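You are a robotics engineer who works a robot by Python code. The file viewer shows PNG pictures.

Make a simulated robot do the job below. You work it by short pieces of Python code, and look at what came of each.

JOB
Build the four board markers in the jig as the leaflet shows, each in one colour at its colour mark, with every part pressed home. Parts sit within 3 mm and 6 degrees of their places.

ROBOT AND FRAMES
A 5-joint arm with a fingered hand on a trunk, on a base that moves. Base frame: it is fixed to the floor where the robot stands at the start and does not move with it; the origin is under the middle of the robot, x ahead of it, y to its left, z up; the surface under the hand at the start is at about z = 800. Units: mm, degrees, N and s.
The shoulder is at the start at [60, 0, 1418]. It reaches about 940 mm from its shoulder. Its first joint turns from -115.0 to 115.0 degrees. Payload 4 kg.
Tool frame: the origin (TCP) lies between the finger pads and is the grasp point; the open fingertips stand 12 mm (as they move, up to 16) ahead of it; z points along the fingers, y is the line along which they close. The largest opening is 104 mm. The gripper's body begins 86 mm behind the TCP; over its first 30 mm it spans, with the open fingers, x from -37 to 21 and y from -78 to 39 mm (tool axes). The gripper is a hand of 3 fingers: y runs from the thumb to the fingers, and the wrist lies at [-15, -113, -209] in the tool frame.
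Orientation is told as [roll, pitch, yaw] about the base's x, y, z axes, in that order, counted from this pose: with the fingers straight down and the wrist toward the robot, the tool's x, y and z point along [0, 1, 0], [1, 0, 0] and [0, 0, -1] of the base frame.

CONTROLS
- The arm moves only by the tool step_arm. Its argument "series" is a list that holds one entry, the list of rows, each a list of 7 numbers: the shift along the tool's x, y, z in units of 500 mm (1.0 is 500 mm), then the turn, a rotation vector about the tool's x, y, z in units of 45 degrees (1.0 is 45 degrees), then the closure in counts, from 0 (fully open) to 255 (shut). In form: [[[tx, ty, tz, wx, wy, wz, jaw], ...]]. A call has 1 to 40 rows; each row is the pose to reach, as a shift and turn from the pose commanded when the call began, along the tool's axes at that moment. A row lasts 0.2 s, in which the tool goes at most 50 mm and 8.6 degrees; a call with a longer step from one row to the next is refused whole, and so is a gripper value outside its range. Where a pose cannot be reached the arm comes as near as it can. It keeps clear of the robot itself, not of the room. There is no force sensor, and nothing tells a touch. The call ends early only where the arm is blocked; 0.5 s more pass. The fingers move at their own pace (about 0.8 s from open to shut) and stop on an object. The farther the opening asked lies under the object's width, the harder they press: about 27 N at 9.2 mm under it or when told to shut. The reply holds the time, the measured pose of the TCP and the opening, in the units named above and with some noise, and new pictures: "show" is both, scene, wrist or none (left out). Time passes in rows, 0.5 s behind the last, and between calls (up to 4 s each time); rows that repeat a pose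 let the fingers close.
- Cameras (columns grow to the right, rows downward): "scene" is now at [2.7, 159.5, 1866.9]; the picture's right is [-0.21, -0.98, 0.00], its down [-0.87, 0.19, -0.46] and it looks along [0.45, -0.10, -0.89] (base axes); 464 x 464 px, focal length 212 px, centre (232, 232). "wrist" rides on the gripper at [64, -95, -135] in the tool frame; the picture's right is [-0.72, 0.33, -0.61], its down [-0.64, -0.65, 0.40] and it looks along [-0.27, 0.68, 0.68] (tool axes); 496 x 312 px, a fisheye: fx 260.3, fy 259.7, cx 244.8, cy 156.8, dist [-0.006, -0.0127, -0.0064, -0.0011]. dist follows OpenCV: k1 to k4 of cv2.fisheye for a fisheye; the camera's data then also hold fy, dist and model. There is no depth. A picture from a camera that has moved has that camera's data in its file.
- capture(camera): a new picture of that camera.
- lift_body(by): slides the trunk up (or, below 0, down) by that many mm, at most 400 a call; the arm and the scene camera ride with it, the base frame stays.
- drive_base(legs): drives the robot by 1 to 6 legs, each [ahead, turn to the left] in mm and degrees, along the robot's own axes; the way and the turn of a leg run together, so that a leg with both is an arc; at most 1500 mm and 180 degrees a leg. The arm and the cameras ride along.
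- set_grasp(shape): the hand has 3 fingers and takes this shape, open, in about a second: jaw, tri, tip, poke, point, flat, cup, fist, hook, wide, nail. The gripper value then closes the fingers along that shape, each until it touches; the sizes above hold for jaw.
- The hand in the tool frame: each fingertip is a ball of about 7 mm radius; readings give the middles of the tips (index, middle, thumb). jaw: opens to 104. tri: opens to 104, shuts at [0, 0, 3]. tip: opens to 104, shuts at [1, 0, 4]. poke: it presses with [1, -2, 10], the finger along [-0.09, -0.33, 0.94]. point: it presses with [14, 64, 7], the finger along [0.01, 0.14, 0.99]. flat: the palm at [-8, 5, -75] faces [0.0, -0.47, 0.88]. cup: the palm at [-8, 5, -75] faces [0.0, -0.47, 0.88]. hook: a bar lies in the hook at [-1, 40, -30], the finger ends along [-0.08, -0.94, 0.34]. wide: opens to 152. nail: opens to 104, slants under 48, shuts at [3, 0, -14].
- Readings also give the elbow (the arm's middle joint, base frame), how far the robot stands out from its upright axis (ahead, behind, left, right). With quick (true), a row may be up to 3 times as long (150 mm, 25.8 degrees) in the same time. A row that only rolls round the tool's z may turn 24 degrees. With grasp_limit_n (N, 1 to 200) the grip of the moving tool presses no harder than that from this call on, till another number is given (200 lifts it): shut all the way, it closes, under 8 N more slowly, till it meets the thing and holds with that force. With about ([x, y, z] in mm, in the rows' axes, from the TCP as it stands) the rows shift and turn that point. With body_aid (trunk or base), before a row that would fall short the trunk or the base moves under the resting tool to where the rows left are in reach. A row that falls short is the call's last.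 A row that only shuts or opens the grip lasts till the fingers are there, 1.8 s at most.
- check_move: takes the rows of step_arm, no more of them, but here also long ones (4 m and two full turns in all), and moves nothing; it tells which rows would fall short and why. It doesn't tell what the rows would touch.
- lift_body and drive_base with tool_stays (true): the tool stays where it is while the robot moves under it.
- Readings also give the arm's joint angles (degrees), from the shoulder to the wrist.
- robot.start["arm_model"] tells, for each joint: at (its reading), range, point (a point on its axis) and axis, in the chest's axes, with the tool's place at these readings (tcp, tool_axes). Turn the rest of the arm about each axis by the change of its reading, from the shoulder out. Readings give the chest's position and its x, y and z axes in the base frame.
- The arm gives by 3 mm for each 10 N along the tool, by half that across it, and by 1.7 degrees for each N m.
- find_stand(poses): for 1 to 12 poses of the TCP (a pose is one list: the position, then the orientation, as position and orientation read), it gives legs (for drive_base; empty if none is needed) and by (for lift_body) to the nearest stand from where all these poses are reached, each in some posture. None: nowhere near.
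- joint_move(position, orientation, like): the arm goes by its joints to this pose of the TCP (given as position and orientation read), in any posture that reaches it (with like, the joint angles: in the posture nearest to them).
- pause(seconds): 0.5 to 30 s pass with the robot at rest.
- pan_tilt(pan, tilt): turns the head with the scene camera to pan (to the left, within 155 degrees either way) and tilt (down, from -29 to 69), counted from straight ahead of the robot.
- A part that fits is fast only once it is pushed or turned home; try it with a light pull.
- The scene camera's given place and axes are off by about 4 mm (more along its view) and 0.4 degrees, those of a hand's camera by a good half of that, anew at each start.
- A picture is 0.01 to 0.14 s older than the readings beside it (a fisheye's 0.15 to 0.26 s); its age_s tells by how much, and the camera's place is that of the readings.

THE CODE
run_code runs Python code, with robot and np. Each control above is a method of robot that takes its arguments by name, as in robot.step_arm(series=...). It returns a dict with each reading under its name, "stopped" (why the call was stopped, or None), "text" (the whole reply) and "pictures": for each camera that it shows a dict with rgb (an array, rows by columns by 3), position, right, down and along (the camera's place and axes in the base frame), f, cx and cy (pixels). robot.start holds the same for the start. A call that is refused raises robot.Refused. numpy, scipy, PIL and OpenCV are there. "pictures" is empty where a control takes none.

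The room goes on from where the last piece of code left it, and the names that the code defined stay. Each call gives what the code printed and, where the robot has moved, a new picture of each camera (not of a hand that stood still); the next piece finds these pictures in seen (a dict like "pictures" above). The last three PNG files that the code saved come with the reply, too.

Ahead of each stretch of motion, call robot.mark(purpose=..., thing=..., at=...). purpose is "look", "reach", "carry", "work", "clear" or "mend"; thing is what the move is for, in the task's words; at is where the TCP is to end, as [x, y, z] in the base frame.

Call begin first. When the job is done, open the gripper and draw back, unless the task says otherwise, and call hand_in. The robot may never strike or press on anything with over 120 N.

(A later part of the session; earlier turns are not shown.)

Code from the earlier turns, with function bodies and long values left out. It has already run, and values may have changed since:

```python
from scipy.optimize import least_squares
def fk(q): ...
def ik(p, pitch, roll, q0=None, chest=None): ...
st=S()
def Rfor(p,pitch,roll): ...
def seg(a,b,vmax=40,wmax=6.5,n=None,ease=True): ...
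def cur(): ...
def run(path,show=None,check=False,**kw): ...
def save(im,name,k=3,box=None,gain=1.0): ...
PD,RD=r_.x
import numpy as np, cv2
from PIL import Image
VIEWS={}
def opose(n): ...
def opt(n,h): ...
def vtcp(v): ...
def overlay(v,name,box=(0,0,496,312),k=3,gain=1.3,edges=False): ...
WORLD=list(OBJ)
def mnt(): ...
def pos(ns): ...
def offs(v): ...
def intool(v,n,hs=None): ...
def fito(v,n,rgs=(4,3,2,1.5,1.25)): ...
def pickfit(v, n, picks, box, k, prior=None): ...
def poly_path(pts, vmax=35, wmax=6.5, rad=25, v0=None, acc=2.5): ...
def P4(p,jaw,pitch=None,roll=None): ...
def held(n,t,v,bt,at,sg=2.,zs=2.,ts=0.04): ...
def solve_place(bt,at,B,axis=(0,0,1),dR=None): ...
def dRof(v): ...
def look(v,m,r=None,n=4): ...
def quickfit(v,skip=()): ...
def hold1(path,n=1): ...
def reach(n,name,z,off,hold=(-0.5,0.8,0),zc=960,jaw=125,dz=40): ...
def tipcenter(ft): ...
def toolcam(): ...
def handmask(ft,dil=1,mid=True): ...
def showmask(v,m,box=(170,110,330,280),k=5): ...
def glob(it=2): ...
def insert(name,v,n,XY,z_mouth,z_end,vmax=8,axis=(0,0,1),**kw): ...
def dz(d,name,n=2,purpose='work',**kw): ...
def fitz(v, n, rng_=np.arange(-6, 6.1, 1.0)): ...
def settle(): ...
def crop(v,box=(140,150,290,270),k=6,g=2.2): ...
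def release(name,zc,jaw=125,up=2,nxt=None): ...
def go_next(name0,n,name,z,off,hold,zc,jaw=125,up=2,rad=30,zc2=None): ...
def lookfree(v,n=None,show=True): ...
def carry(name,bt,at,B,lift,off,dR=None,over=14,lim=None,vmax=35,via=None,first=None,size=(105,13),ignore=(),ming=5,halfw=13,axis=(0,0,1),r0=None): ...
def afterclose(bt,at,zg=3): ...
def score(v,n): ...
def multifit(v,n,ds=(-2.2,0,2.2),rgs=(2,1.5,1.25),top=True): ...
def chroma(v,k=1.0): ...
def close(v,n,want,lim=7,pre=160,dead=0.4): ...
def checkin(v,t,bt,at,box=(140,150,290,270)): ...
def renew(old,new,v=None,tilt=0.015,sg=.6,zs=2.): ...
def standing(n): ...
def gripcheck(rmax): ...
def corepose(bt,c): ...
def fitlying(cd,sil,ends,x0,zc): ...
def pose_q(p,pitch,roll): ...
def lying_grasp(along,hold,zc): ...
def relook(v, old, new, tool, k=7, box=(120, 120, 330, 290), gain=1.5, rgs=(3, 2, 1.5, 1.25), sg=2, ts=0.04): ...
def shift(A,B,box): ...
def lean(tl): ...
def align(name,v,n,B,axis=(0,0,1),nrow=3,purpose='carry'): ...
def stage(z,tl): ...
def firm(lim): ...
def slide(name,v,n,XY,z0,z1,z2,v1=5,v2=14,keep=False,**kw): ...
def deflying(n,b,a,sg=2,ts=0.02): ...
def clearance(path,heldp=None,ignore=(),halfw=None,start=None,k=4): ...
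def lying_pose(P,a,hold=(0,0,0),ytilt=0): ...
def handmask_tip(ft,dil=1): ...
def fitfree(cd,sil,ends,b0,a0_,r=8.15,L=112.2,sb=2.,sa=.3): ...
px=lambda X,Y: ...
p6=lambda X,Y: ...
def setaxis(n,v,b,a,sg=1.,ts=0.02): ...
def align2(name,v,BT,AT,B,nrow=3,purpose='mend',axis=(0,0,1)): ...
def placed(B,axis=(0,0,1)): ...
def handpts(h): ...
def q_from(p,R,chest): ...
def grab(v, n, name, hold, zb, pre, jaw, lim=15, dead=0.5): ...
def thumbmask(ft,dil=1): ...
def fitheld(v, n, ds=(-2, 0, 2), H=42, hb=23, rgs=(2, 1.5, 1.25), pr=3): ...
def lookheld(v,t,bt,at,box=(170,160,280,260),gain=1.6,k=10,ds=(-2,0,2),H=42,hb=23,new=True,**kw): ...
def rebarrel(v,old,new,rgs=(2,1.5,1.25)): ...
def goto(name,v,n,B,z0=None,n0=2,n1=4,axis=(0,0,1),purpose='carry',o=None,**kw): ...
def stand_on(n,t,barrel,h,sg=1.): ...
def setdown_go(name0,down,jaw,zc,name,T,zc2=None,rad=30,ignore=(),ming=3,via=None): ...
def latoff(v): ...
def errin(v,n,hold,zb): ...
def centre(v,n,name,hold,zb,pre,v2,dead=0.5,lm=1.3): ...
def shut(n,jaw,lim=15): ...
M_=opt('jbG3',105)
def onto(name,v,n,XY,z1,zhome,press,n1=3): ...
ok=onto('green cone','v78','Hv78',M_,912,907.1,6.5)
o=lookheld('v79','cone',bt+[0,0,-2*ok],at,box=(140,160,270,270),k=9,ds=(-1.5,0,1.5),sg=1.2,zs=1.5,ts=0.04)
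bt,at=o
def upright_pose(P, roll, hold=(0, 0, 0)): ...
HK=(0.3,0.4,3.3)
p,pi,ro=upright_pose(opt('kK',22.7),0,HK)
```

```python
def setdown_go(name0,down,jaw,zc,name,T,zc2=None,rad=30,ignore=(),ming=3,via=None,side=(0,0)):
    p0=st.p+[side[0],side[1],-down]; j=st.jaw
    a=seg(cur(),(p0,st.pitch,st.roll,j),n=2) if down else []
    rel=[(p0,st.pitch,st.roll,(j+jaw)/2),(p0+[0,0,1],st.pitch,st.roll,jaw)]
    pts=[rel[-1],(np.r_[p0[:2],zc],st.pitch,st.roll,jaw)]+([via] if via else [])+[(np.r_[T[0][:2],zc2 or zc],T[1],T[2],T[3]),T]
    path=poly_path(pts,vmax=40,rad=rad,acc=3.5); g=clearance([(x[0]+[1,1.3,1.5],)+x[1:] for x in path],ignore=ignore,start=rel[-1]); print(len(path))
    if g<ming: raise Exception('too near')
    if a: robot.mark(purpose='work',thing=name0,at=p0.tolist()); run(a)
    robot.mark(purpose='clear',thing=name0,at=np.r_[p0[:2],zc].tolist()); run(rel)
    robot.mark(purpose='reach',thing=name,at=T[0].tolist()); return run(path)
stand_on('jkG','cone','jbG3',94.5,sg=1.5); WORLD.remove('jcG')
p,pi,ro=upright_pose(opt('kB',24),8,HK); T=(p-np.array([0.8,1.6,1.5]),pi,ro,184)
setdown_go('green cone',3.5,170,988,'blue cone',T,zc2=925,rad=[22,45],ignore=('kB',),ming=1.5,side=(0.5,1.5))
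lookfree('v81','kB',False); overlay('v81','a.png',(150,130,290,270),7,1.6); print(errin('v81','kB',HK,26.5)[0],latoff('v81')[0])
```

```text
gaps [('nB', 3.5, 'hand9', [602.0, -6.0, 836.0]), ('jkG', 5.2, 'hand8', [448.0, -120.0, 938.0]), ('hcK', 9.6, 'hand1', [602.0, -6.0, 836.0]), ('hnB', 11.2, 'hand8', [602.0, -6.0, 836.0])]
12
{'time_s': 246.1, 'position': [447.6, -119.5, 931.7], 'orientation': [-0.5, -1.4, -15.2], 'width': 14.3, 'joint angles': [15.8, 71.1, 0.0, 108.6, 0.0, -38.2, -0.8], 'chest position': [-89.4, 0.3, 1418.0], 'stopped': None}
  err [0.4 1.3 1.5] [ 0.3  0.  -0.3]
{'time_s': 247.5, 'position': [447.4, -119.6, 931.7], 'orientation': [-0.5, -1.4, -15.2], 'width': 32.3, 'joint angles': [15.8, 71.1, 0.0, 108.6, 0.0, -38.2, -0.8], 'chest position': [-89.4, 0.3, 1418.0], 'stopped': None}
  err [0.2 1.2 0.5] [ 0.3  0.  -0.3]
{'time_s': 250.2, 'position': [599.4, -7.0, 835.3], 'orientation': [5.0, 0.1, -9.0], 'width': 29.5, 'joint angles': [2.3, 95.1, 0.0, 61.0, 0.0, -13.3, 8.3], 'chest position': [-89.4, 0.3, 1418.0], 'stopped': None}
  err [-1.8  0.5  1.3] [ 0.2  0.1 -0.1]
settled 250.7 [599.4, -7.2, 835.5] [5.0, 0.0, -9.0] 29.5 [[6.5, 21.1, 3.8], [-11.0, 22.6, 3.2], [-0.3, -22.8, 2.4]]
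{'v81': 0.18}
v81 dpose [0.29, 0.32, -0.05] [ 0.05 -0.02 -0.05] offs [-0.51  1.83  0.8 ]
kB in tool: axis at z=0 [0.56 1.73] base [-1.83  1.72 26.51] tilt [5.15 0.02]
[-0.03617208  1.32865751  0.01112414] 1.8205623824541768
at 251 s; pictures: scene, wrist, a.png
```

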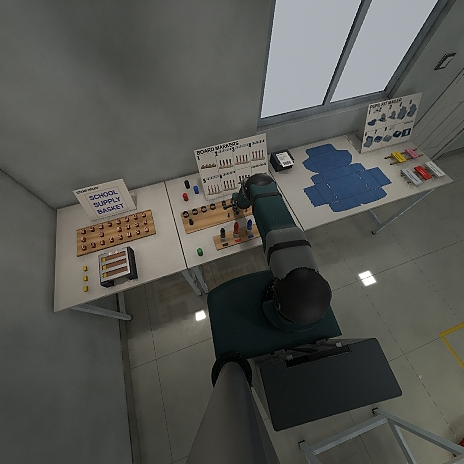

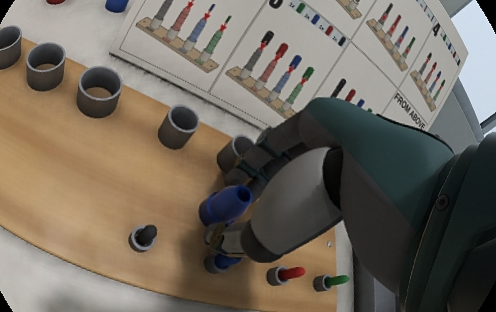

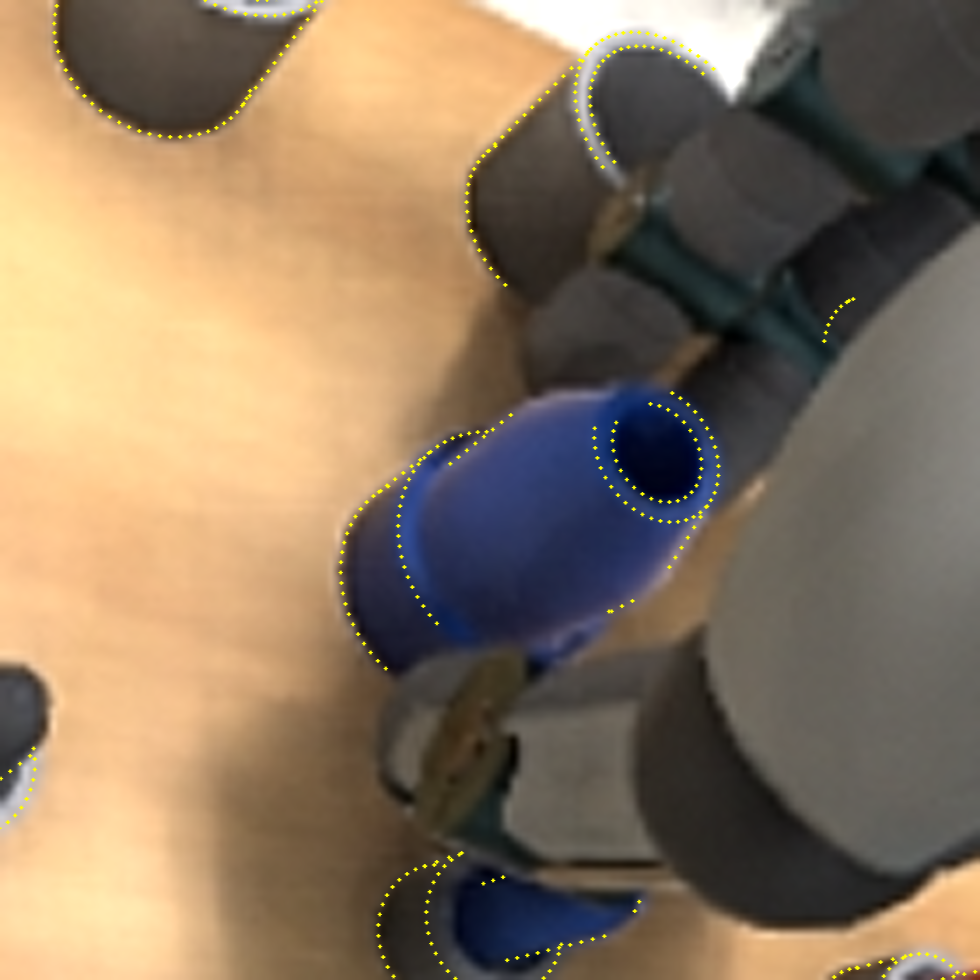

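```python
bt,at=grab('v81','kB','blue cone',(0.3,0.5,3.3),26.5,198,221); WORLD.remove('kB')
settle(); o=lookheld('v82','cone',bt,at,sg=1.2,zs=.5,ts=0.06)
```

```text
shift [0.   1.23 0.  ]
{'time_s': 252.2, 'position': [602.4, -6.6, 833.7], 'orientation': [5.0, 0.0, -9.0], 'width': 20.5, 'joint angles': [2.3, 95.3, 0.0, 60.5, 0.0, -13.0, 8.3], 'chest position': [-89.3, 0.4, 1418.0], 'stopped': None}
  err [ 0.   1.1 -0.3] [ 0.2 -0.  -0.1]
[[5.4, 14.2, 3.1], [-10.3, 14.0, 2.4], [-1.1, -13.2, 1.5]]
settled 252.7 [602.4, -6.6, 833.7] [5.0, 0.0, -9.0] 20.0 [[5.4, 14.2, 3.1], [-10.3, 14.0, 2.4], [-1.1, -13.2, 1.5]]
{'v82': 0.18}
v82 dpose [-0.0, -0.31, 0.45] [ 0.06 -0.06 -0.07] offs [0.31 1.61 0.69]
78.5 [603.6  -6.8 808. ] [ 1.1 -0.2]
76.0 [603.6  -6.9 807.9] [ 1.  -0.3]
56.2 [603.8  -7.4 807.7] [0.2 3.4]
Hv82 [603.6  -6.9 808.1] [ 1.1 -0.2] 0.26 0.16
Hv82 in tool: axis at z=0 [-0.65  1.49] base [-3.03  0.96 26.43] tilt [5.14 1.13]
at 253 s; pictures: scene, wrist, a.png
```

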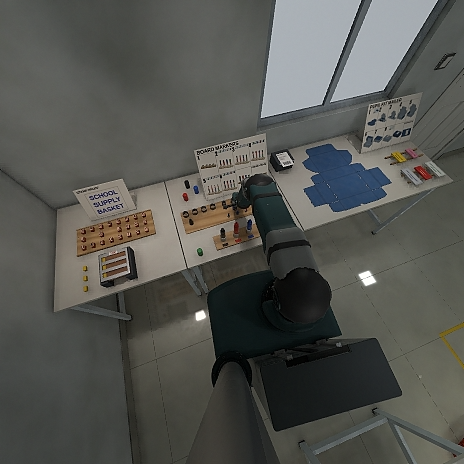

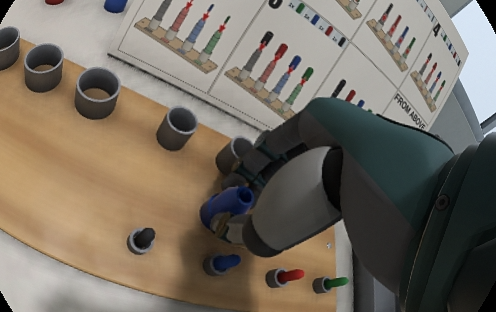

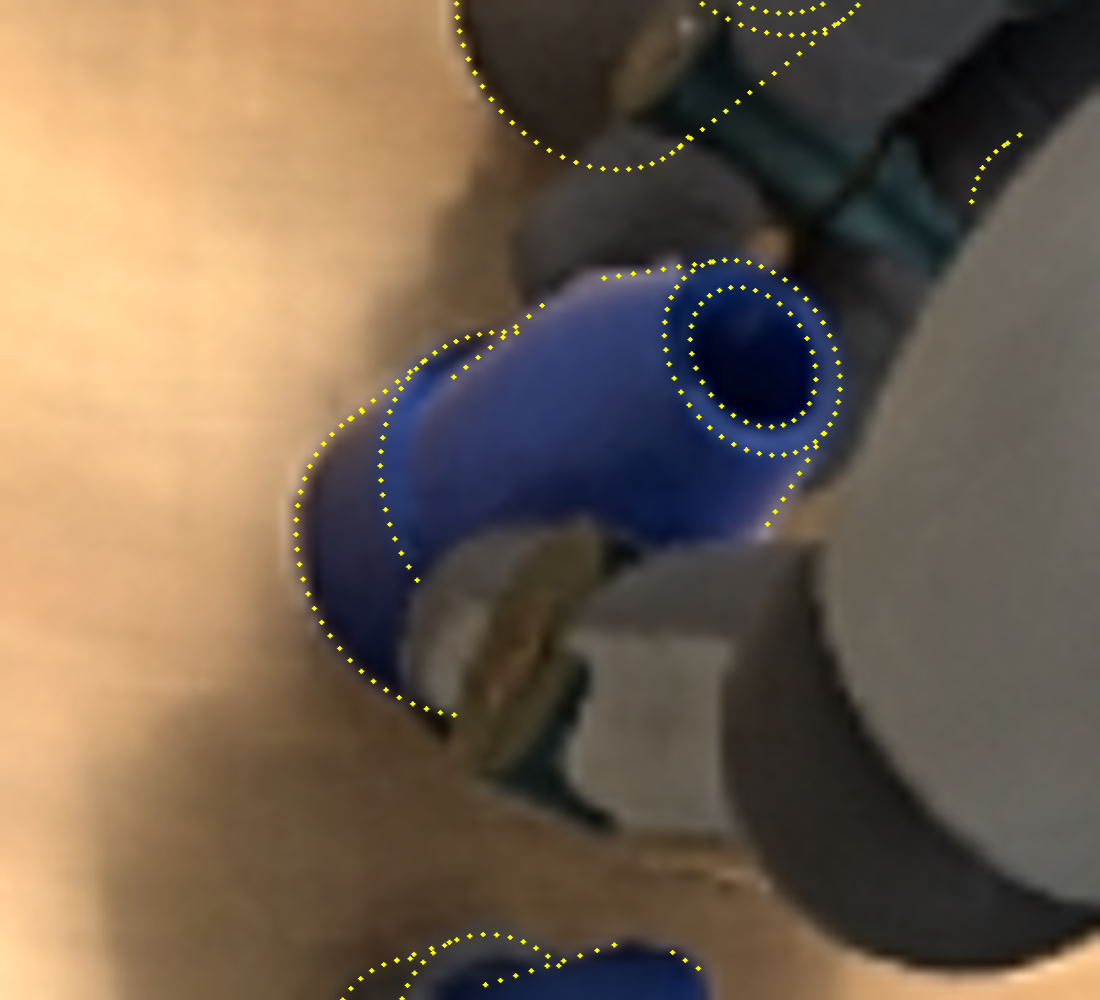

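```python
bt,at=o; M_=opt('jbB3',105)
carry('blue cone',bt,at,np.r_[M_[:2],935],130,off=(1.0,1.5,1.0),over=16,size=(42,13),halfw=9,ming=3,r0=55)
settle(); o=lookheld('v83','cone',bt,at,box=(130,150,290,300),k=7,ds=(-1.2,0,1.2),sg=1.2,zs=.5,ts=0.05)
rebarrel('v83','jbB3','jbB4'); M_=opt('jbB4',105); print(M_)
```

```text
gaps [('jcB3', 4.9, 'part', [435.0, -51.0, 961.0]), ('nB', 5.8, 'hand9', [602.0, -8.0, 836.0]), ('hcK', 13.0, 'hand1', [602.0, -8.0, 836.0]), ('hnB', 14.1, 'hand8', [602.0, -8.0, 836.0])]
{'time_s': 255.6, 'position': [434.2, -49.3, 960.7], 'orientation': [5.4, -1.2, -15.5], 'width': 19.8, 'joint angles': [8.5, 66.0, 0.0, 117.0, 0.0, -41.6, 8.7], 'chest position': [-89.3, 0.3, 1418.0], 'stopped': None}
  err [-0.8  1.5  0.1] [ 0.2 -0.1 -0.1]
settled 256.1 [434.4, -49.3, 960.9] [5.4, -1.2, -15.5] 19.9 [[5.4, 14.2, 3.1], [-11.2, 12.7, 2.3], [-0.4, -14.1, 1.6]]
{'v83': 0.25}
v83 dpose [0.2, -0.63, 0.7] [-0.01 -0.   -0.06] offs [0.1  1.52 1.92]
72.4 [436.5 -50.1 935.7] [-0. -0.]
72.0 [436.6 -50.  935.7] [-0.1 -0. ]
71.9 [436.6 -50.1 935.7] [-0.1 -0.1]
Hv83 [436.6 -50.1 935.7] [-0.1 -0. ] 0.29 0.2
Hv83 in tool: axis at z=0 [-0.4   1.62] base [-2.94  1.08 26.63] tilt [5.44 1.14]
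jbB4 [437.  -50.2 812.6] [-0.  0.] 0.29 0.28
[436.9516622  -50.14363348 917.59202312]
at 256 s; pictures: scene, wrist, a.png
```

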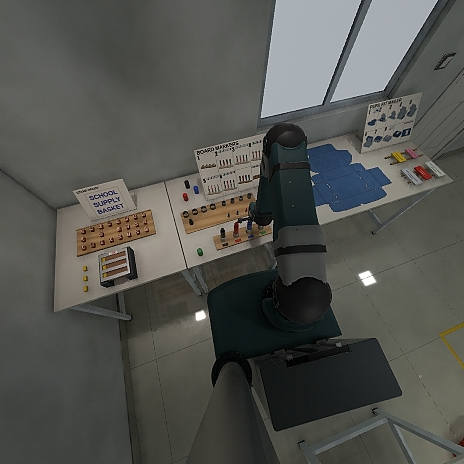

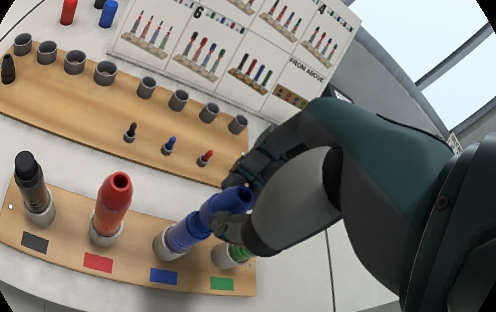

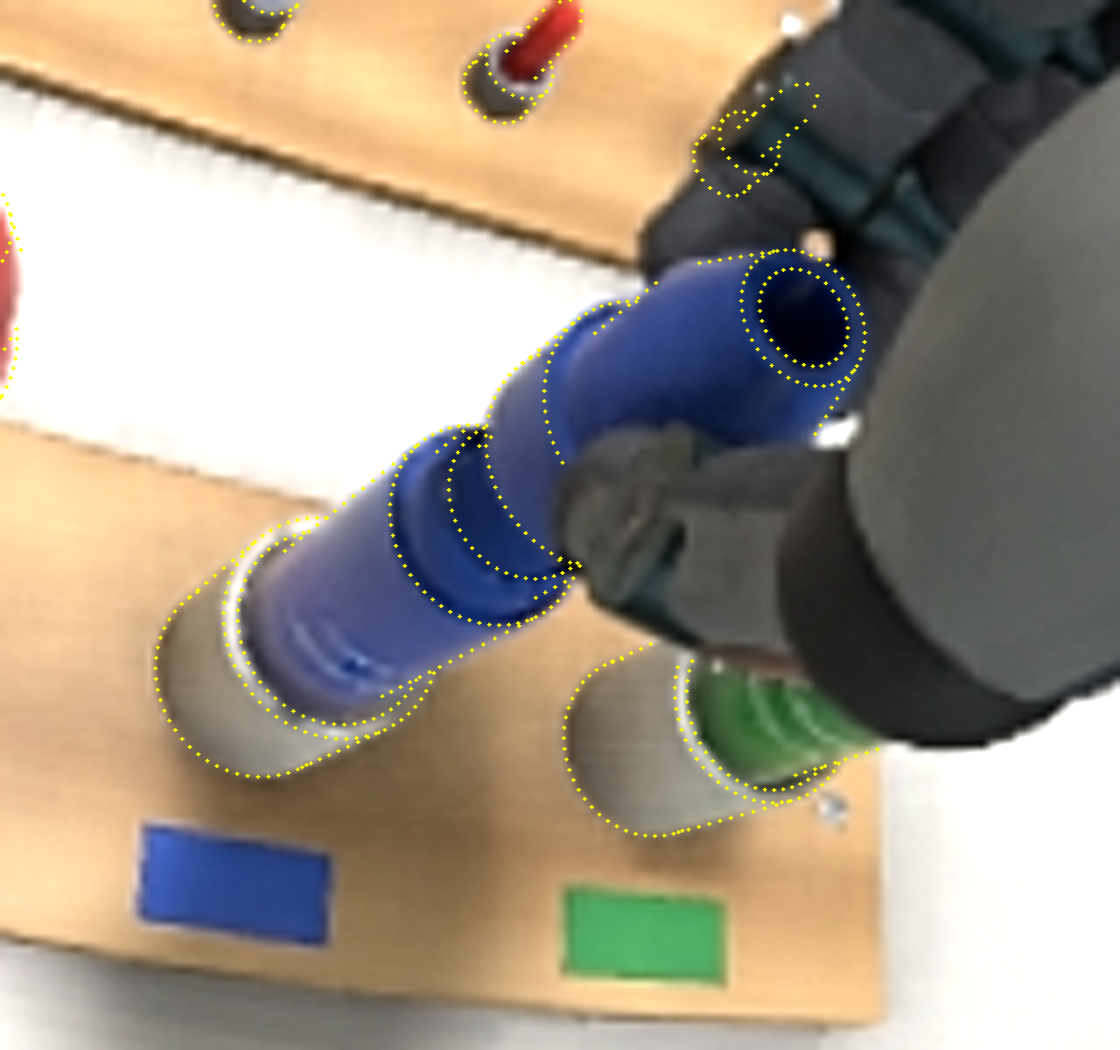

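```python
bt,at=o
ok=onto('blue cone','v83','Hv83',M_,912.5,907.1,6.5,n1=6)
settle(); look('v84',handmask(st.last['fingertips'])); quickfit('v84'); save(VIEWS['v84']['rgb'],'a.png',8,(140,160,270,270),1.8); print(vtcp('v84')[0])
```

```text
corr [ 0.37 -0.04  0.  ]
{'time_s': 258.0, 'position': [435.6, -50.7, 939.7], 'orientation': [5.4, -1.2, -15.5], 'width': 19.9, 'joint angles': [8.6, 69.9, 0.0, 113.9, 0.0, -42.4, 8.6], 'chest position': [-89.4, 0.4, 1418.0], 'stopped': None}
  err [0.3 0.2 2.4] [ 0.2 -0.1 -0.1]
resistance 2.0309356271249044
settled 258.5 [435.7, -50.7, 939.8] [5.4, -1.2, -15.5] 19.9 [[5.4, 14.2, 3.1], [-11.2, 12.7, 2.3], [-0.4, -14.1, 1.6]]
{'v84': 0.27}
v84 dpose [0.22, -0.27, -0.29] [ 0.14  0.04 -0.01] offs [0.65 0.59 1.76]
[435.98510072 -50.26597171 939.10116236]
at 258 s; pictures: scene, wrist, a.png
```

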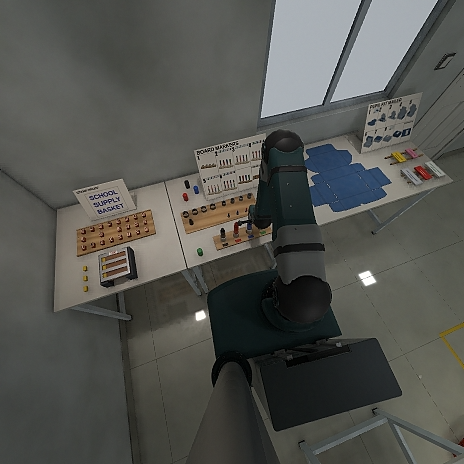

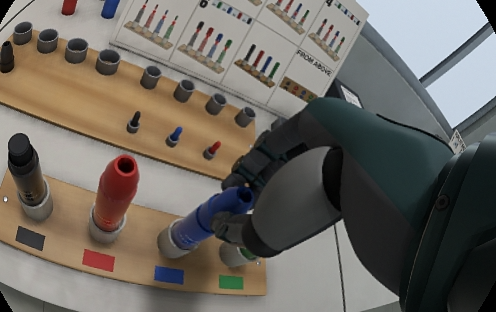

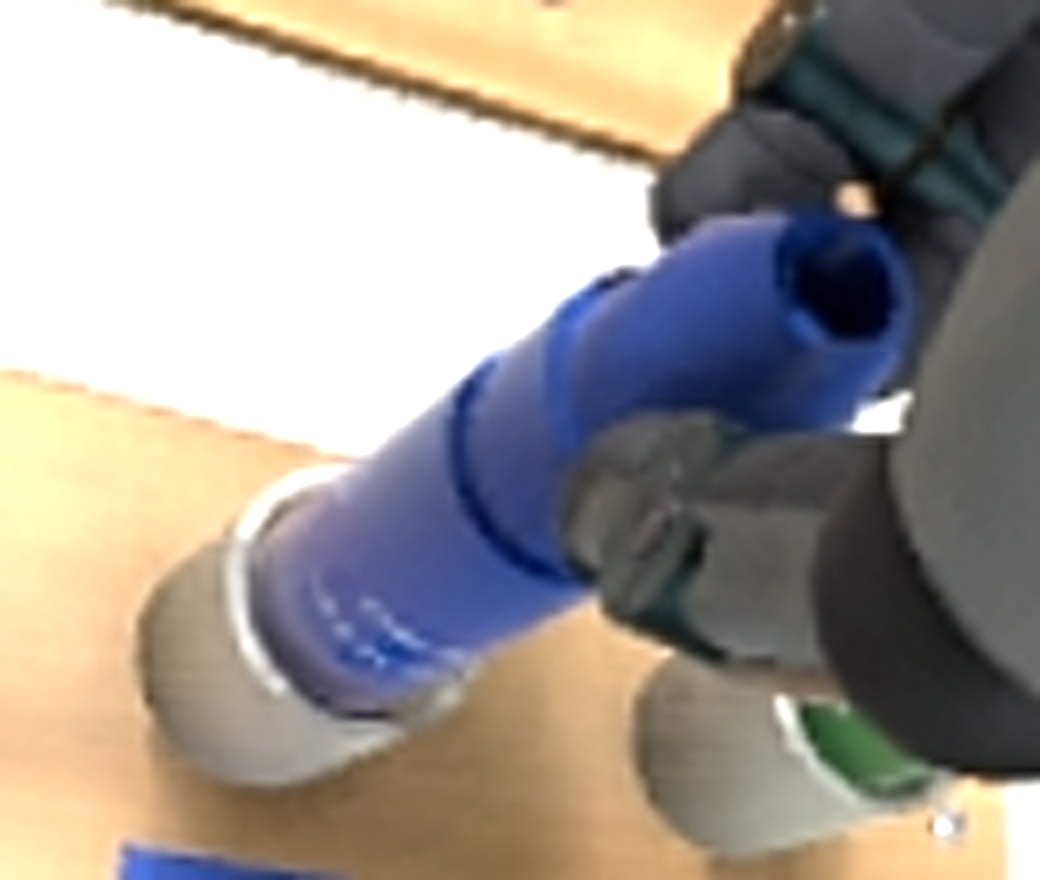

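```python
def seam(v,box=(150,165,270,265),k=6): 
    look(v,handmask(st.last['fingertips'])); quickfit(v); print('tcp',vtcp(v)[0].round(1)); im=VIEWS[v]['rgb'][box[1]:box[3],box[0]:box[2]]
    return cv2.resize((255*(im/255)**0.62).astype(np.float32),None,fx=k,fy=k,interpolation=cv2.INTER_CUBIC)
def showims(ims,f='a.png'): Image.fromarray(np.clip(np.hstack(ims),0,255).astype(np.uint8)).save(f)
dz(-11.8,'blue cone',n=4); settle(); i1=seam('v85')
dz(9.5,'blue cone',n=3); settle(); i2=seam('v86'); showims([i1,i2])
```

```text
{'time_s': 259.5, 'position': [437.0, -50.7, 930.2], 'orientation': [5.4, -1.5, -15.4], 'width': 20.3, 'joint angles': [8.5, 71.5, 0.0, 112.4, 0.0, -42.7, 8.7], 'chest position': [-90.0, -0.5, 1418.0], 'stopped': None}
  err [1.7 0.2 4.7] [ 0.1 -0.4  0. ]
[[5.5, 15.0, 3.2], [-11.1, 13.1, 0.7], [0.2, -15.4, 1.7]]
settled 260.0 [437.1, -50.7, 930.2] [5.4, -1.5, -15.4] 20.3 [[5.5, 15.0, 3.2], [-11.1, 13.1, 0.7], [0.2, -15.4, 1.7]]
{'v85': 0.26}
v85 dpose [0.54, 0.06, 0.25] [ 0.16 -0.05 -0.02] offs [2.23 0.82 5.26]
tcp [437.6 -50.  930.8]
{'time_s': 261.1, 'position': [435.6, -50.5, 937.0], 'orientation': [5.3, -1.4, -15.5], 'width': 18.7, 'joint angles': [8.5, 70.4, 0.0, 113.5, 0.0, -42.6, 8.7], 'chest position': [-87.7, -0.2, 1417.0], 'stopped': None}
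  err [0.3 0.4 2. ] [ 0.1 -0.3 -0.1]
[[5.8, 14.9, 2.9], [-11.2, 12.2, 2.3], [1.5, -15.3, 1.5]]
settled 261.6 [435.6, -50.4, 937.1] [5.3, -1.4, -15.5] 17.7 [[6.1, 15.0, 4.2], [-11.2, 12.2, 2.3], [1.5, -15.3, 1.5]]
{'v86': 0.28}
v86 dpose [-0.52, -0.17, -0.39] [ 0.22  0.08 -0.01] offs [0.94 1.02 1.18]
tcp [436.3 -49.8 936.2]
at 262 s; pictures: scene, wrist, a.png
```

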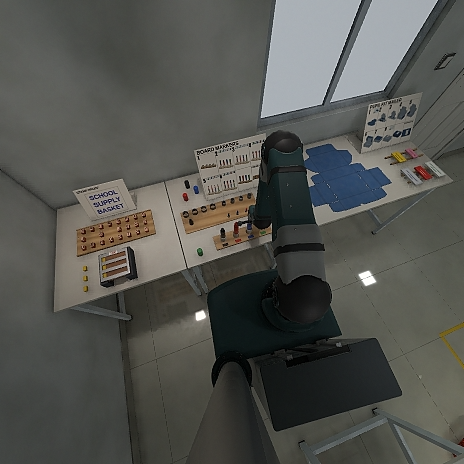

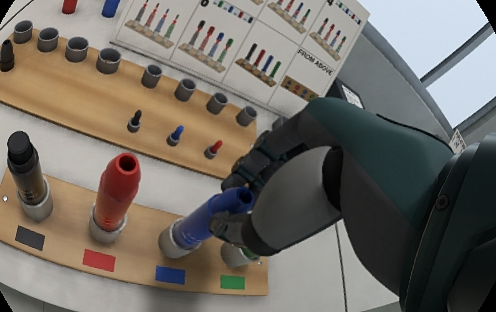

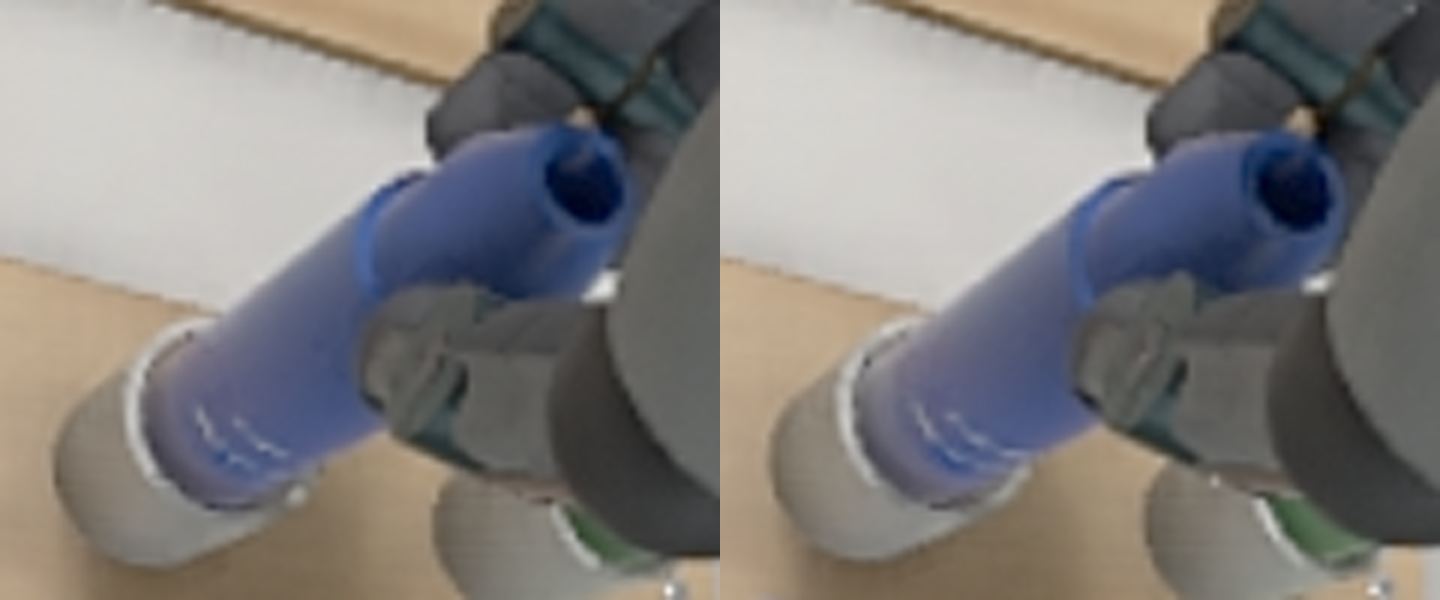

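```python
stand_on('jkB','cone','jbB4',94.5,sg=1.5); WORLD.remove('jcB3')
p,pi,ro=upright_pose(opt('kK',23.2),0,HK); az=np.radians(22.3); l=np.array([-np.sin(az),np.cos(az),0]); rd=np.array([np.cos(az),np.sin(az),0])
T=(p-2.2*l-1.3*rd-[0,0,1.3],pi,ro,180)
setdown_go('blue cone',3.5,172,988,'black cone',T,zc2=930,rad=[22,60],ignore=('kK',),ming=1.5)
lookfree('v87','kK',False); overlay('v87','a.png',(150,130,290,270),7,1.8); print(errin('v87','kK',HK,26.5)[0],latoff('v87')[0])
```

```text
gaps [('jkB', 5.2, 'hand0', [436.0, -50.0, 936.0]), ('jbB4', 13.2, 'hand8', [436.0, -50.0, 936.0]), ('jkR', 15.8, 'hand8', [467.0, 27.0, 975.0]), ('hbR', 17.5, 'hand1', [558.0, 256.0, 835.0])]
15
{'time_s': 262.6, 'position': [436.2, -51.2, 933.3], 'orientation': [5.3, -1.4, -15.5], 'width': 18.8, 'joint angles': [8.6, 70.9, 0.0, 113.1, 0.0, -42.6, 8.6], 'chest position': [-87.8, -0.2, 1417.1], 'stopped': None}
  err [ 0.9 -0.3  1.8] [ 0.1 -0.3 -0.1]
{'time_s': 263.9, 'position': [435.5, -49.6, 934.4], 'orientation': [5.3, -1.4, -15.5], 'width': 34.0, 'joint angles': [8.5, 70.8, 0.0, 113.2, 0.0, -42.6, 8.6], 'chest position': [-87.8, -0.1, 1417.1], 'stopped': None}
  err [0.2 1.3 1.9] [ 0.1 -0.3 -0.1]
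{'time_s': 267.4, 'position': [557.8, 256.9, 837.3], 'orientation': [0.1, 0.2, 22.0], 'width': 30.3, 'joint angles': [-22.3, 96.0, 0.0, 57.1, 0.0, -10.0, 0.2], 'chest position': [-87.8, -0.1, 1417.1], 'stopped': None}
  err [1.3 1.8 3.9] [ 0.   0.2 -0.1]
settled 267.9 [557.8, 257.1, 837.1] [0.1, 0.1, 22.0] 30.3 [[5.9, 23.5, 4.8], [-11.4, 21.8, 4.0], [0.0, -22.5, 3.1]]
{'v87': 0.24}
v87 dpose [0.48, -0.8, 0.02] [0.01 0.01 0.07] offs [2.89 1.7  3.33]
kK in tool: axis at z=0 [ 2.02 -1.62] base [ 1.88 -1.63 28.54] tilt [0.28 0.01]
[ 1.70169899 -2.02490826  2.04347292] 0.4093574598630113
at 268 s; pictures: scene, wrist, a.png
```

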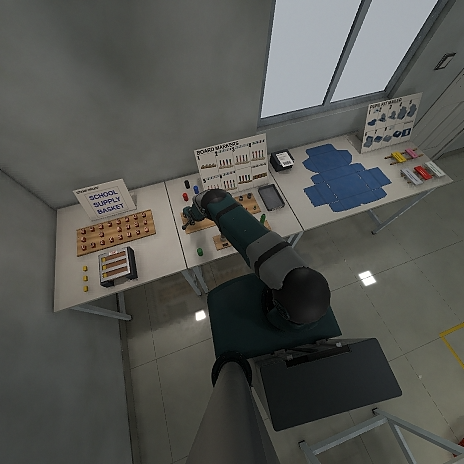

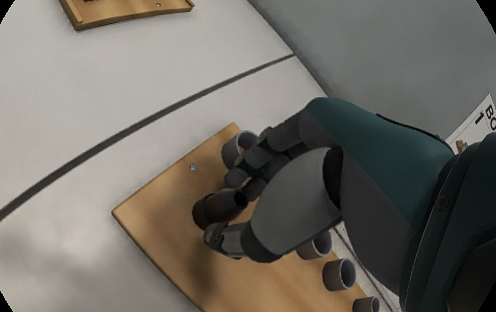

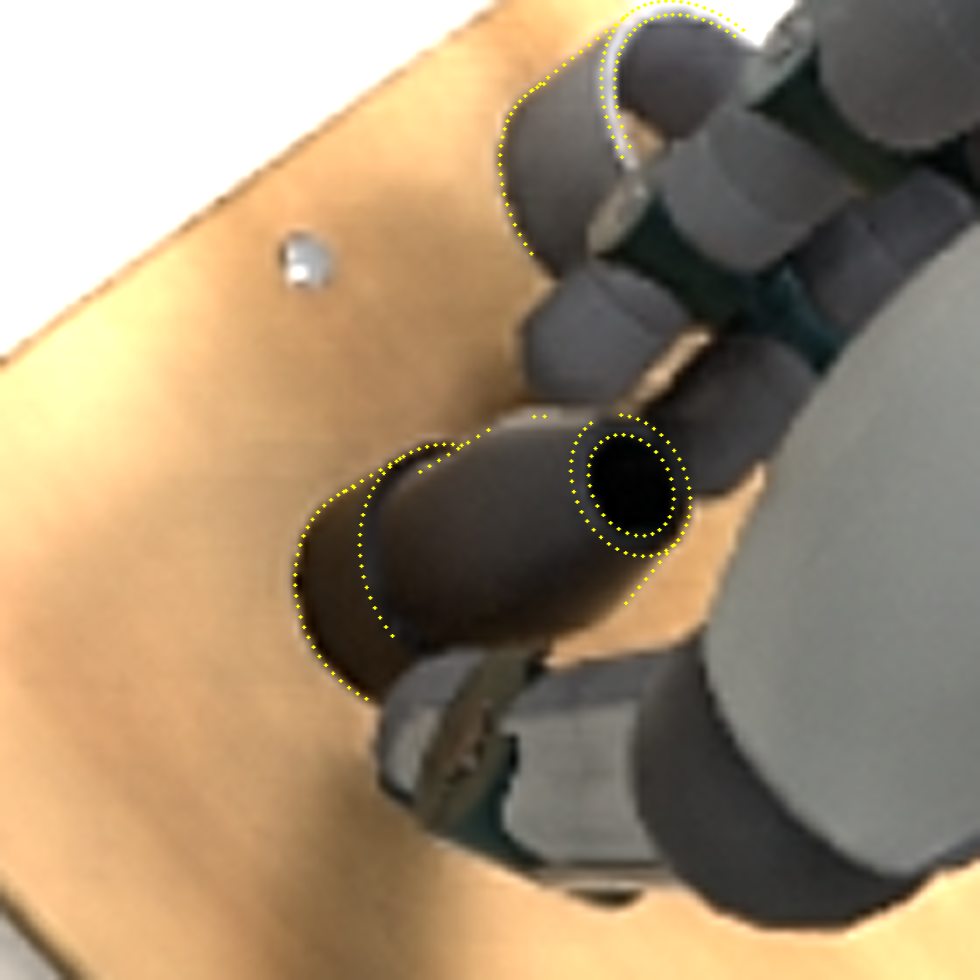

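```python
HK=(0.3,0.7,3.3)
d,bt,at=centre('v87','kK','black cone',HK,26.3,196,'v88')
if -1.0<d[0]<1.3 and abs(d[1])<1.6 and abs(d[2])<2:
    shut('kK',221); o=lookheld('v89','cone',bt,at,sg=1.2,zs=.5,ts=0.06,gain=2.2)
```

```text
err [ 1.7  -2.32  2.24] lat 0.41 shift [ 1.08 -2.31  2.24]
{'time_s': 268.7, 'position': [555.4, 254.7, 834.6], 'orientation': [0.2, 0.1, 22.0], 'width': 26.0, 'joint angles': [-22.4, 96.1, 0.0, 57.4, 0.0, -10.6, 0.3], 'chest position': [-87.8, -0.0, 1417.1], 'stopped': None}
  err [ 1.4 -0.5  3.4] [ 0.1  0.2 -0.2]
settled 269.2 [555.3, 254.6, 834.5] [0.2, 0.1, 22.0] 22.8 [[5.3, 18.2, 3.9], [-10.9, 19.2, 4.1], [-0.6, -18.9, 3.1]]
{'v88': 0.21}
v88 dpose [0.64, 0.13, -0.29] [ 0.03 -0.    0.01] offs [2.5  1.76 3.2 ]
err now [ 0.42  0.33 -0.14]
{'time_s': 270.2, 'position': [555.3, 254.6, 834.5], 'orientation': [0.2, 0.1, 22.0], 'width': 17.9, 'joint angles': [-22.4, 96.1, 0.0, 57.4, 0.0, -10.6, 0.3], 'chest position': [-87.8, -0.0, 1417.1], 'stopped': None}
  err [ 1.3 -0.6  3.3] [ 0.1  0.2 -0.2]
settled 270.7 [555.3, 254.6, 834.5] [0.2, 0.1, 22.0] 17.7 [[5.4, 16.0, 3.7], [-11.2, 11.6, 2.4], [0.4, -14.1, 2.8]]
{'v89': 0.2}
v89 dpose [0.87, 0.23, 0.02] [ 0.03 -0.01  0.03] offs [2.42 1.73 3.15]
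58.1 [557.  257.3 808.3] [0.8 3.1]
50.5 [557.3 257.3 808.1] [-1.2  3.2]
49.2 [557.  257.  808.2] [0.4 2.9]
Hv89 [557.  257.2 808.3] [0.9 3.2] 0.3 0.12
Hv89 in tool: axis at z=0 [1.29 1.59] base [-0.07  0.67 26.05] tilt [3.   2.03]
at 271 s; pictures: scene, wrist, a.png
```

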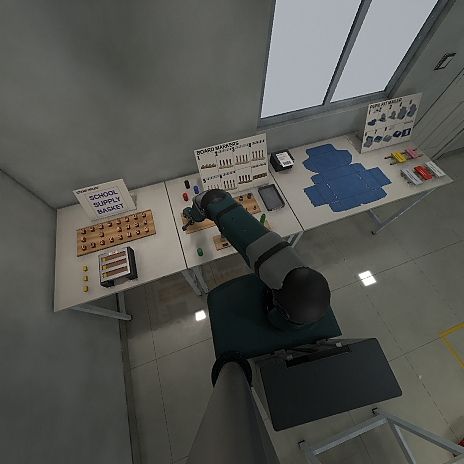

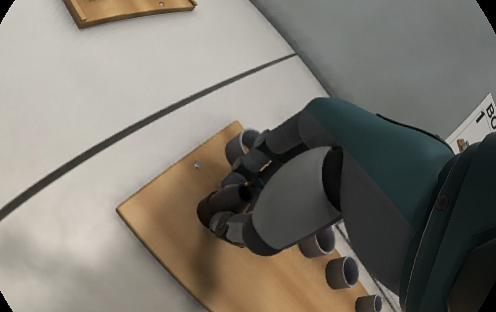

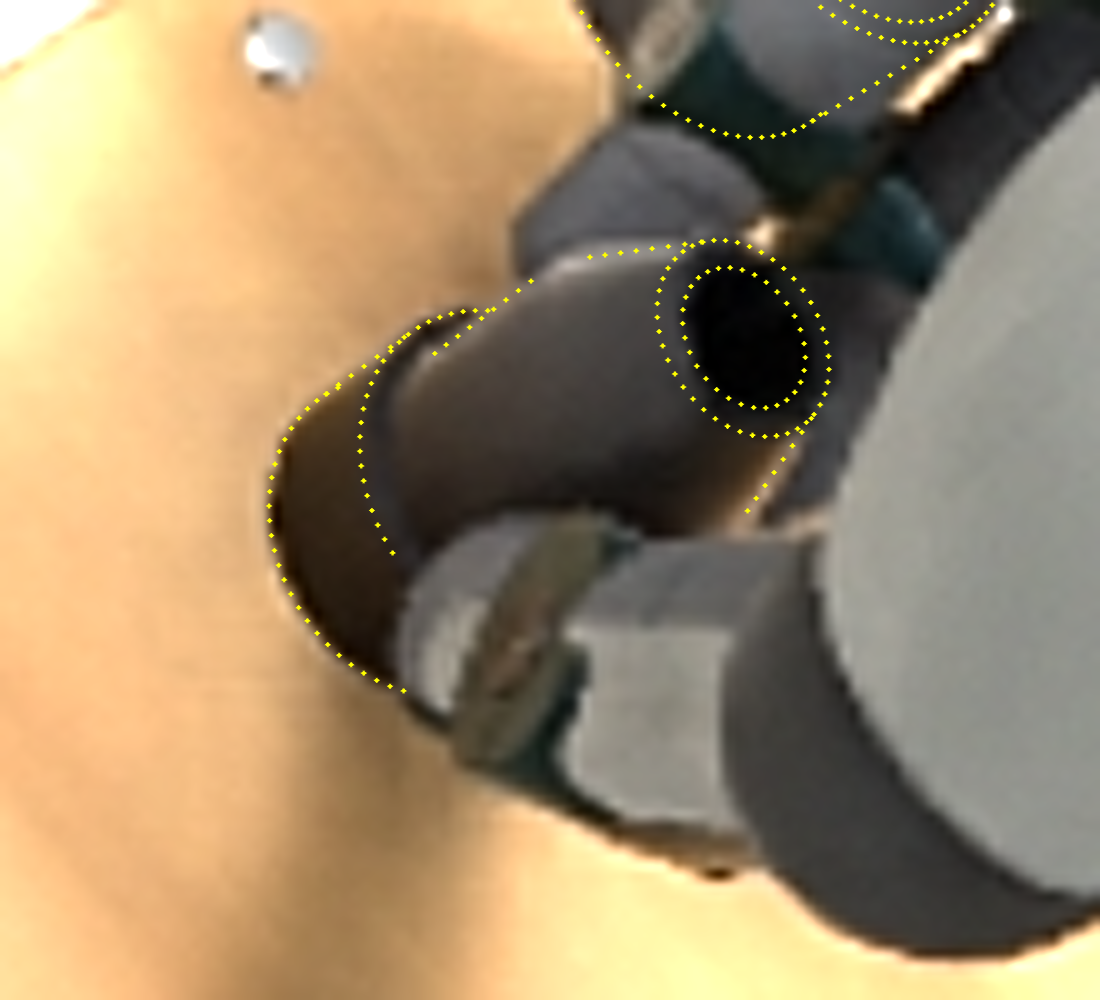

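```python
bt,at=o; M_=opt('jbK2',105)
carry('black cone',bt,at,np.r_[M_[:2],935],130,off=(0.8,1.2,1.2),over=16,size=(42,13),halfw=9,ming=3,r0=55)
settle(); o=lookheld('v90','cone',bt,at,box=(130,150,290,300),k=7,ds=(-1.5,0,1.5),sg=1.2,zs=.5,ts=0.05,gain=2.2)
rebarrel('v90','jbK2','jbK3'); M_=opt('jbK3',105); print(M_)
b,a,_,_=opose('Hv90')
if np.linalg.norm(b[:2]-M_[:2])<3 and abs(o[0][0]-bt[0])<1.5:
    bt,at=goto('black cone','v90','Hv90',np.r_[M_[:2],920.7],934,n0=1,n1=3)
    settle(); o=lookheld('v91','cone',bt,at,box=(140,160,270,270),k=9,ds=(-1.2,0,1.2),sg=1.,zs=.4,ts=0.04,gain=2.2)
```

```text
gaps [('jcK', 4.1, 'part', [416.0, 95.0, 960.0]), ('jbK2', 16.1, 'part', [416.0, 95.0, 960.0]), ('hbR', 24.1, 'hand1', [554.0, 255.0, 833.0]), ('hbG', 29.2, 'hand5', [554.0, 255.0, 833.0])]
{'time_s': 274.0, 'position': [417.0, 95.4, 960.6], 'orientation': [3.0, -2.2, 5.9], 'width': 16.9, 'joint angles': [-9.9, 66.2, 0.0, 118.8, 0.0, -44.4, 4.9], 'chest position': [-87.9, -0.1, 1417.1], 'stopped': None}
  err [ 1.4 -0.1  0.8] [ 0.  -0.2 -0.1]
settled 274.5 [416.8, 95.3, 959.5] [3.0, -2.2, 5.9] 16.2 [[4.4, 16.5, 4.5], [-10.0, 12.2, 2.8], [1.0, -14.3, 3.0]]
{'v90': 0.26}
v90 dpose [0.3, -0.27, 0.18] [ 0.03  0.03 -0.01] offs [1.72 0.42 0.55]
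65.1 [418.8  98.  934.4] [-0.7 -1.5]
63.9 [419.   97.9 934.1] [-0.8 -1.1]
63.6 [419.   97.9 934.2] [-0.7 -1.1]
Hv90 [418.9  98.  934.4] [-0.8 -1.3] 0.34 0.12
Hv90 in tool: axis at z=0 [1.36 1.34] base [ 0.46  0.76 26.08] tilt [1.97 1.28]
jbK3 [417.7  98.2 812.6] [-0.  -0.1] 0.32 0.24
[417.59587514  98.06231627 917.59195263]
Hv90 in tool: axis at z=0 [1.36 1.34] base [ 0.46  0.76 26.08] tilt [1.97 1.28]
corr [-0.9   0.65 -0.29] 0.97 -1.88
{'time_s': 275.6, 'position': [415.8, 95.7, 947.8], 'orientation': [1.9, -1.2, 7.6], 'width': 16.0, 'joint angles': [-10.1, 68.1, 0.0, 116.9, 0.0, -43.2, 3.1], 'chest position': [-87.7, -0.0, 1417.1], 'stopped': None}
  err [ 1.1 -0.4  1.6] [ 0.1 -0.1 -0.1]
settled 276.1 [415.9, 95.6, 948.1] [1.9, -1.3, 7.5] 13.9 [[6.4, 15.5, 3.8], [-10.6, 12.0, 2.8], [-0.2, -14.7, 3.5]]
{'v91': 0.27}
v91 dpose [0.21, -0.04, 0.07] [ 0.06  0.03 -0.04] offs [1.28 0.14 1.62]
61.2 [416.7  97.8 921.7] [ 0.2 -0.2]
60.9 [416.6  97.9 921.8] [ 0.3 -0.5]
60.9 [416.8  97.8 921.7] [ 0.  -0.2]
Hv91 [416.7  97.8 921.8] [ 0.3 -0.3] 0.34 0.14
Hv91 in tool: axis at z=0 [1.28 0.93] base [ 0.46  0.29 26.1 ] tilt [1.8 1.4]
at 276 s; pictures: scene, wrist, a.png
```

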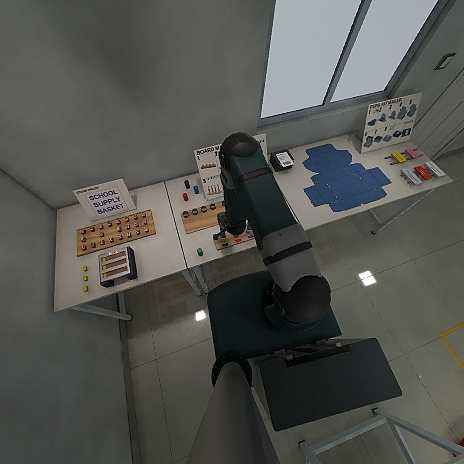

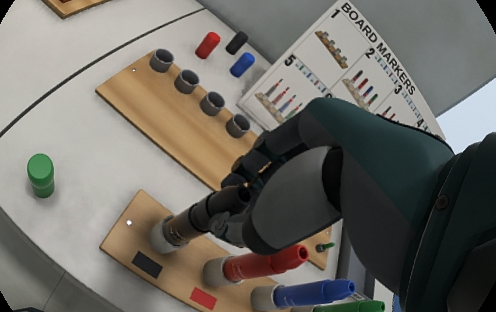

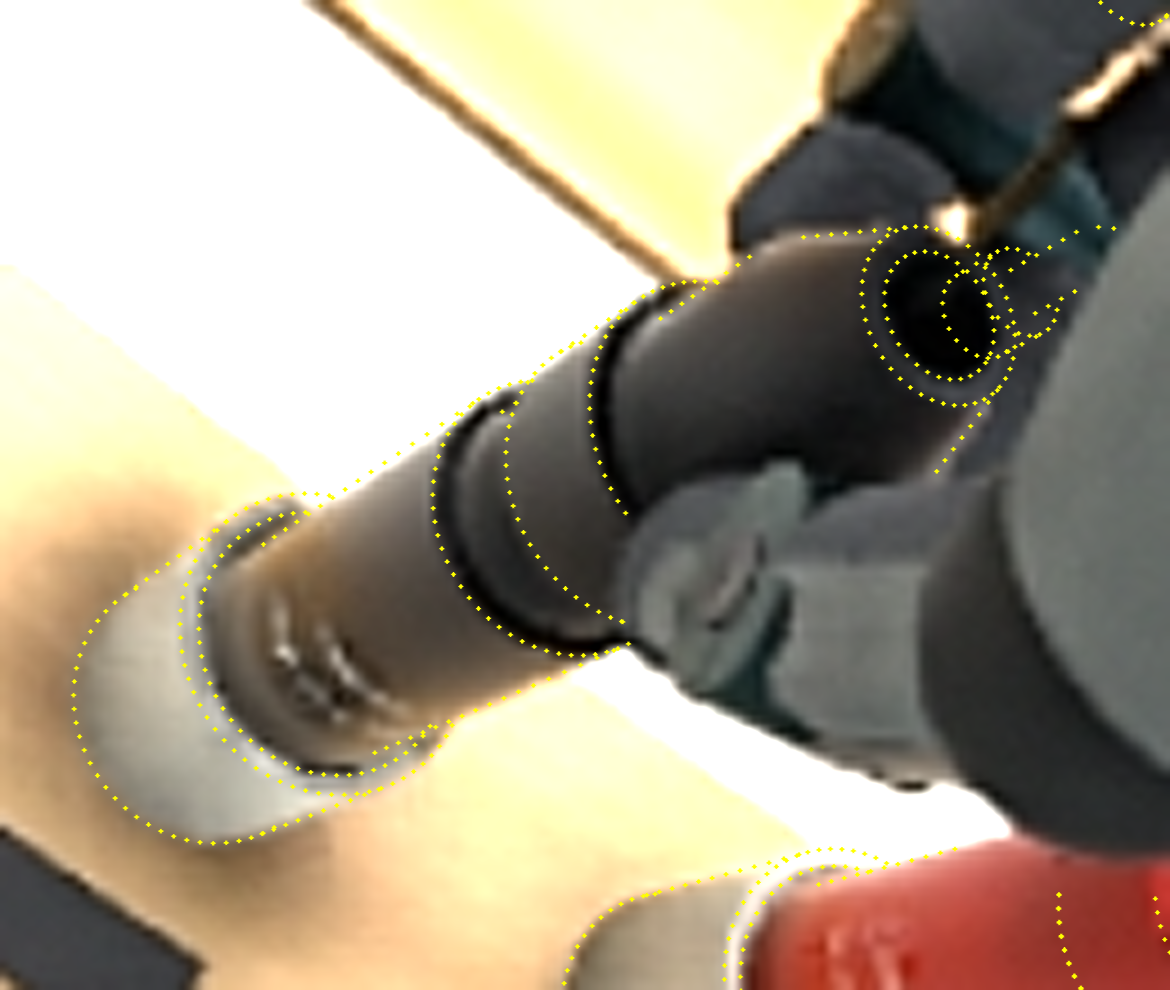

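```python
def onto(name,v,n,XY,z1,zhome,press,n1=3,thr=2.0):
    b=opose(n)[0]; d=np.r_[XY[:2]-b[:2],0]; print('corr',d.round(2)); e0=offs(v)[2]
    A=(st.p+d+[0,0,-0.5],st.pitch,st.roll,st.jaw); B=(st.p+d+[0,0,z1-b[2]],st.pitch,st.roll,st.jaw); C=(st.p+d+[0,0,zhome-b[2]-press],st.pitch,st.roll,st.jaw)
    robot.mark(purpose='work',thing=name,at=C[0].tolist()); r=run([A]+seg(A,B,n=n1)); e1=r['position'][2]-st.p[2]
    if e1-e0>thr: print('resistance',e1-e0); return False
    r=run(seg(B,C,n=3)); print('press give',r['position'][2]-st.p[2]-e0,r['fingertips']); return True
ok=onto('black cone','v91','Hv91',M_,912,907.1,6.8); settle(); i1=seam('v92')
if ok:
    dz(9.8,'black cone',n=3); settle(); i2=seam('v93'); showims([i1,i2])
else: showims([i1])
```

```text
corr [0.94 0.29 0.  ]
{'time_s': 277.4, 'position': [417.2, 98.3, 937.7], 'orientation': [1.9, -1.4, 7.6], 'width': 14.7, 'joint angles': [-10.2, 69.7, 0.0, 115.4, 0.0, -43.3, 3.2], 'chest position': [-87.8, -0.1, 1417.1], 'stopped': None}
  err [1.5 1.9 1.3] [ 0.2 -0.3 -0.1]
{'time_s': 278.4, 'position': [416.9, 96.5, 929.7], 'orientation': [1.9, -1.5, 7.5], 'width': 15.9, 'joint angles': [-10.2, 71.2, 0.0, 114.2, 0.0, -43.9, 3.2], 'chest position': [-88.2, -0.3, 1417.2], 'stopped': None}
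  err [1.2 0.1 5. ] [ 0.2 -0.4 -0.2]
press give 3.350513993160689 [[6.4, 15.5, 3.8], [-11.1, 12.1, 3.0], [-0.4, -15.2, 4.0]]
settled 279.0 [416.8, 96.6, 929.5] [1.9, -1.5, 7.5] 16.0 [[6.4, 15.5, 3.8], [-11.1, 12.1, 3.0], [-0.4, -15.2, 4.0]]
{'v92': 0.27}
v92 dpose [0.57, -0.44, -0.32] [0.1  0.08 0.01] offs [1.53 0.58 5.11]
tcp [417.2  97.  929.8]
{'time_s': 280.1, 'position': [415.3, 98.1, 935.1], 'orientation': [1.9, -1.4, 7.6], 'width': 15.6, 'joint angles': [-10.3, 70.1, 0.0, 115.2, 0.0, -43.6, 3.2], 'chest position': [-89.2, -0.6, 1419.3], 'stopped': None}
  err [-0.4  1.7  0.6] [ 0.2 -0.3 -0.1]
[[6.4, 15.5, 3.8], [-11.1, 12.1, 3.0], [-0.4, -15.2, 4.0]]
settled 280.6 [415.4, 98.1, 935.1] [1.9, -1.4, 7.6] 16.0 [[6.4, 15.5, 3.8], [-11.1, 12.1, 3.0], [-0.4, -16.1, 3.8]]
{'v93': 0.28}
v93 dpose [0.72, -0.67, 0.11] [ 0.02  0.01 -0.02] offs [0.91 1.17 1.23]
tcp [416.6  97.6 935.8]
at 281 s; pictures: scene, wrist, a.png
```

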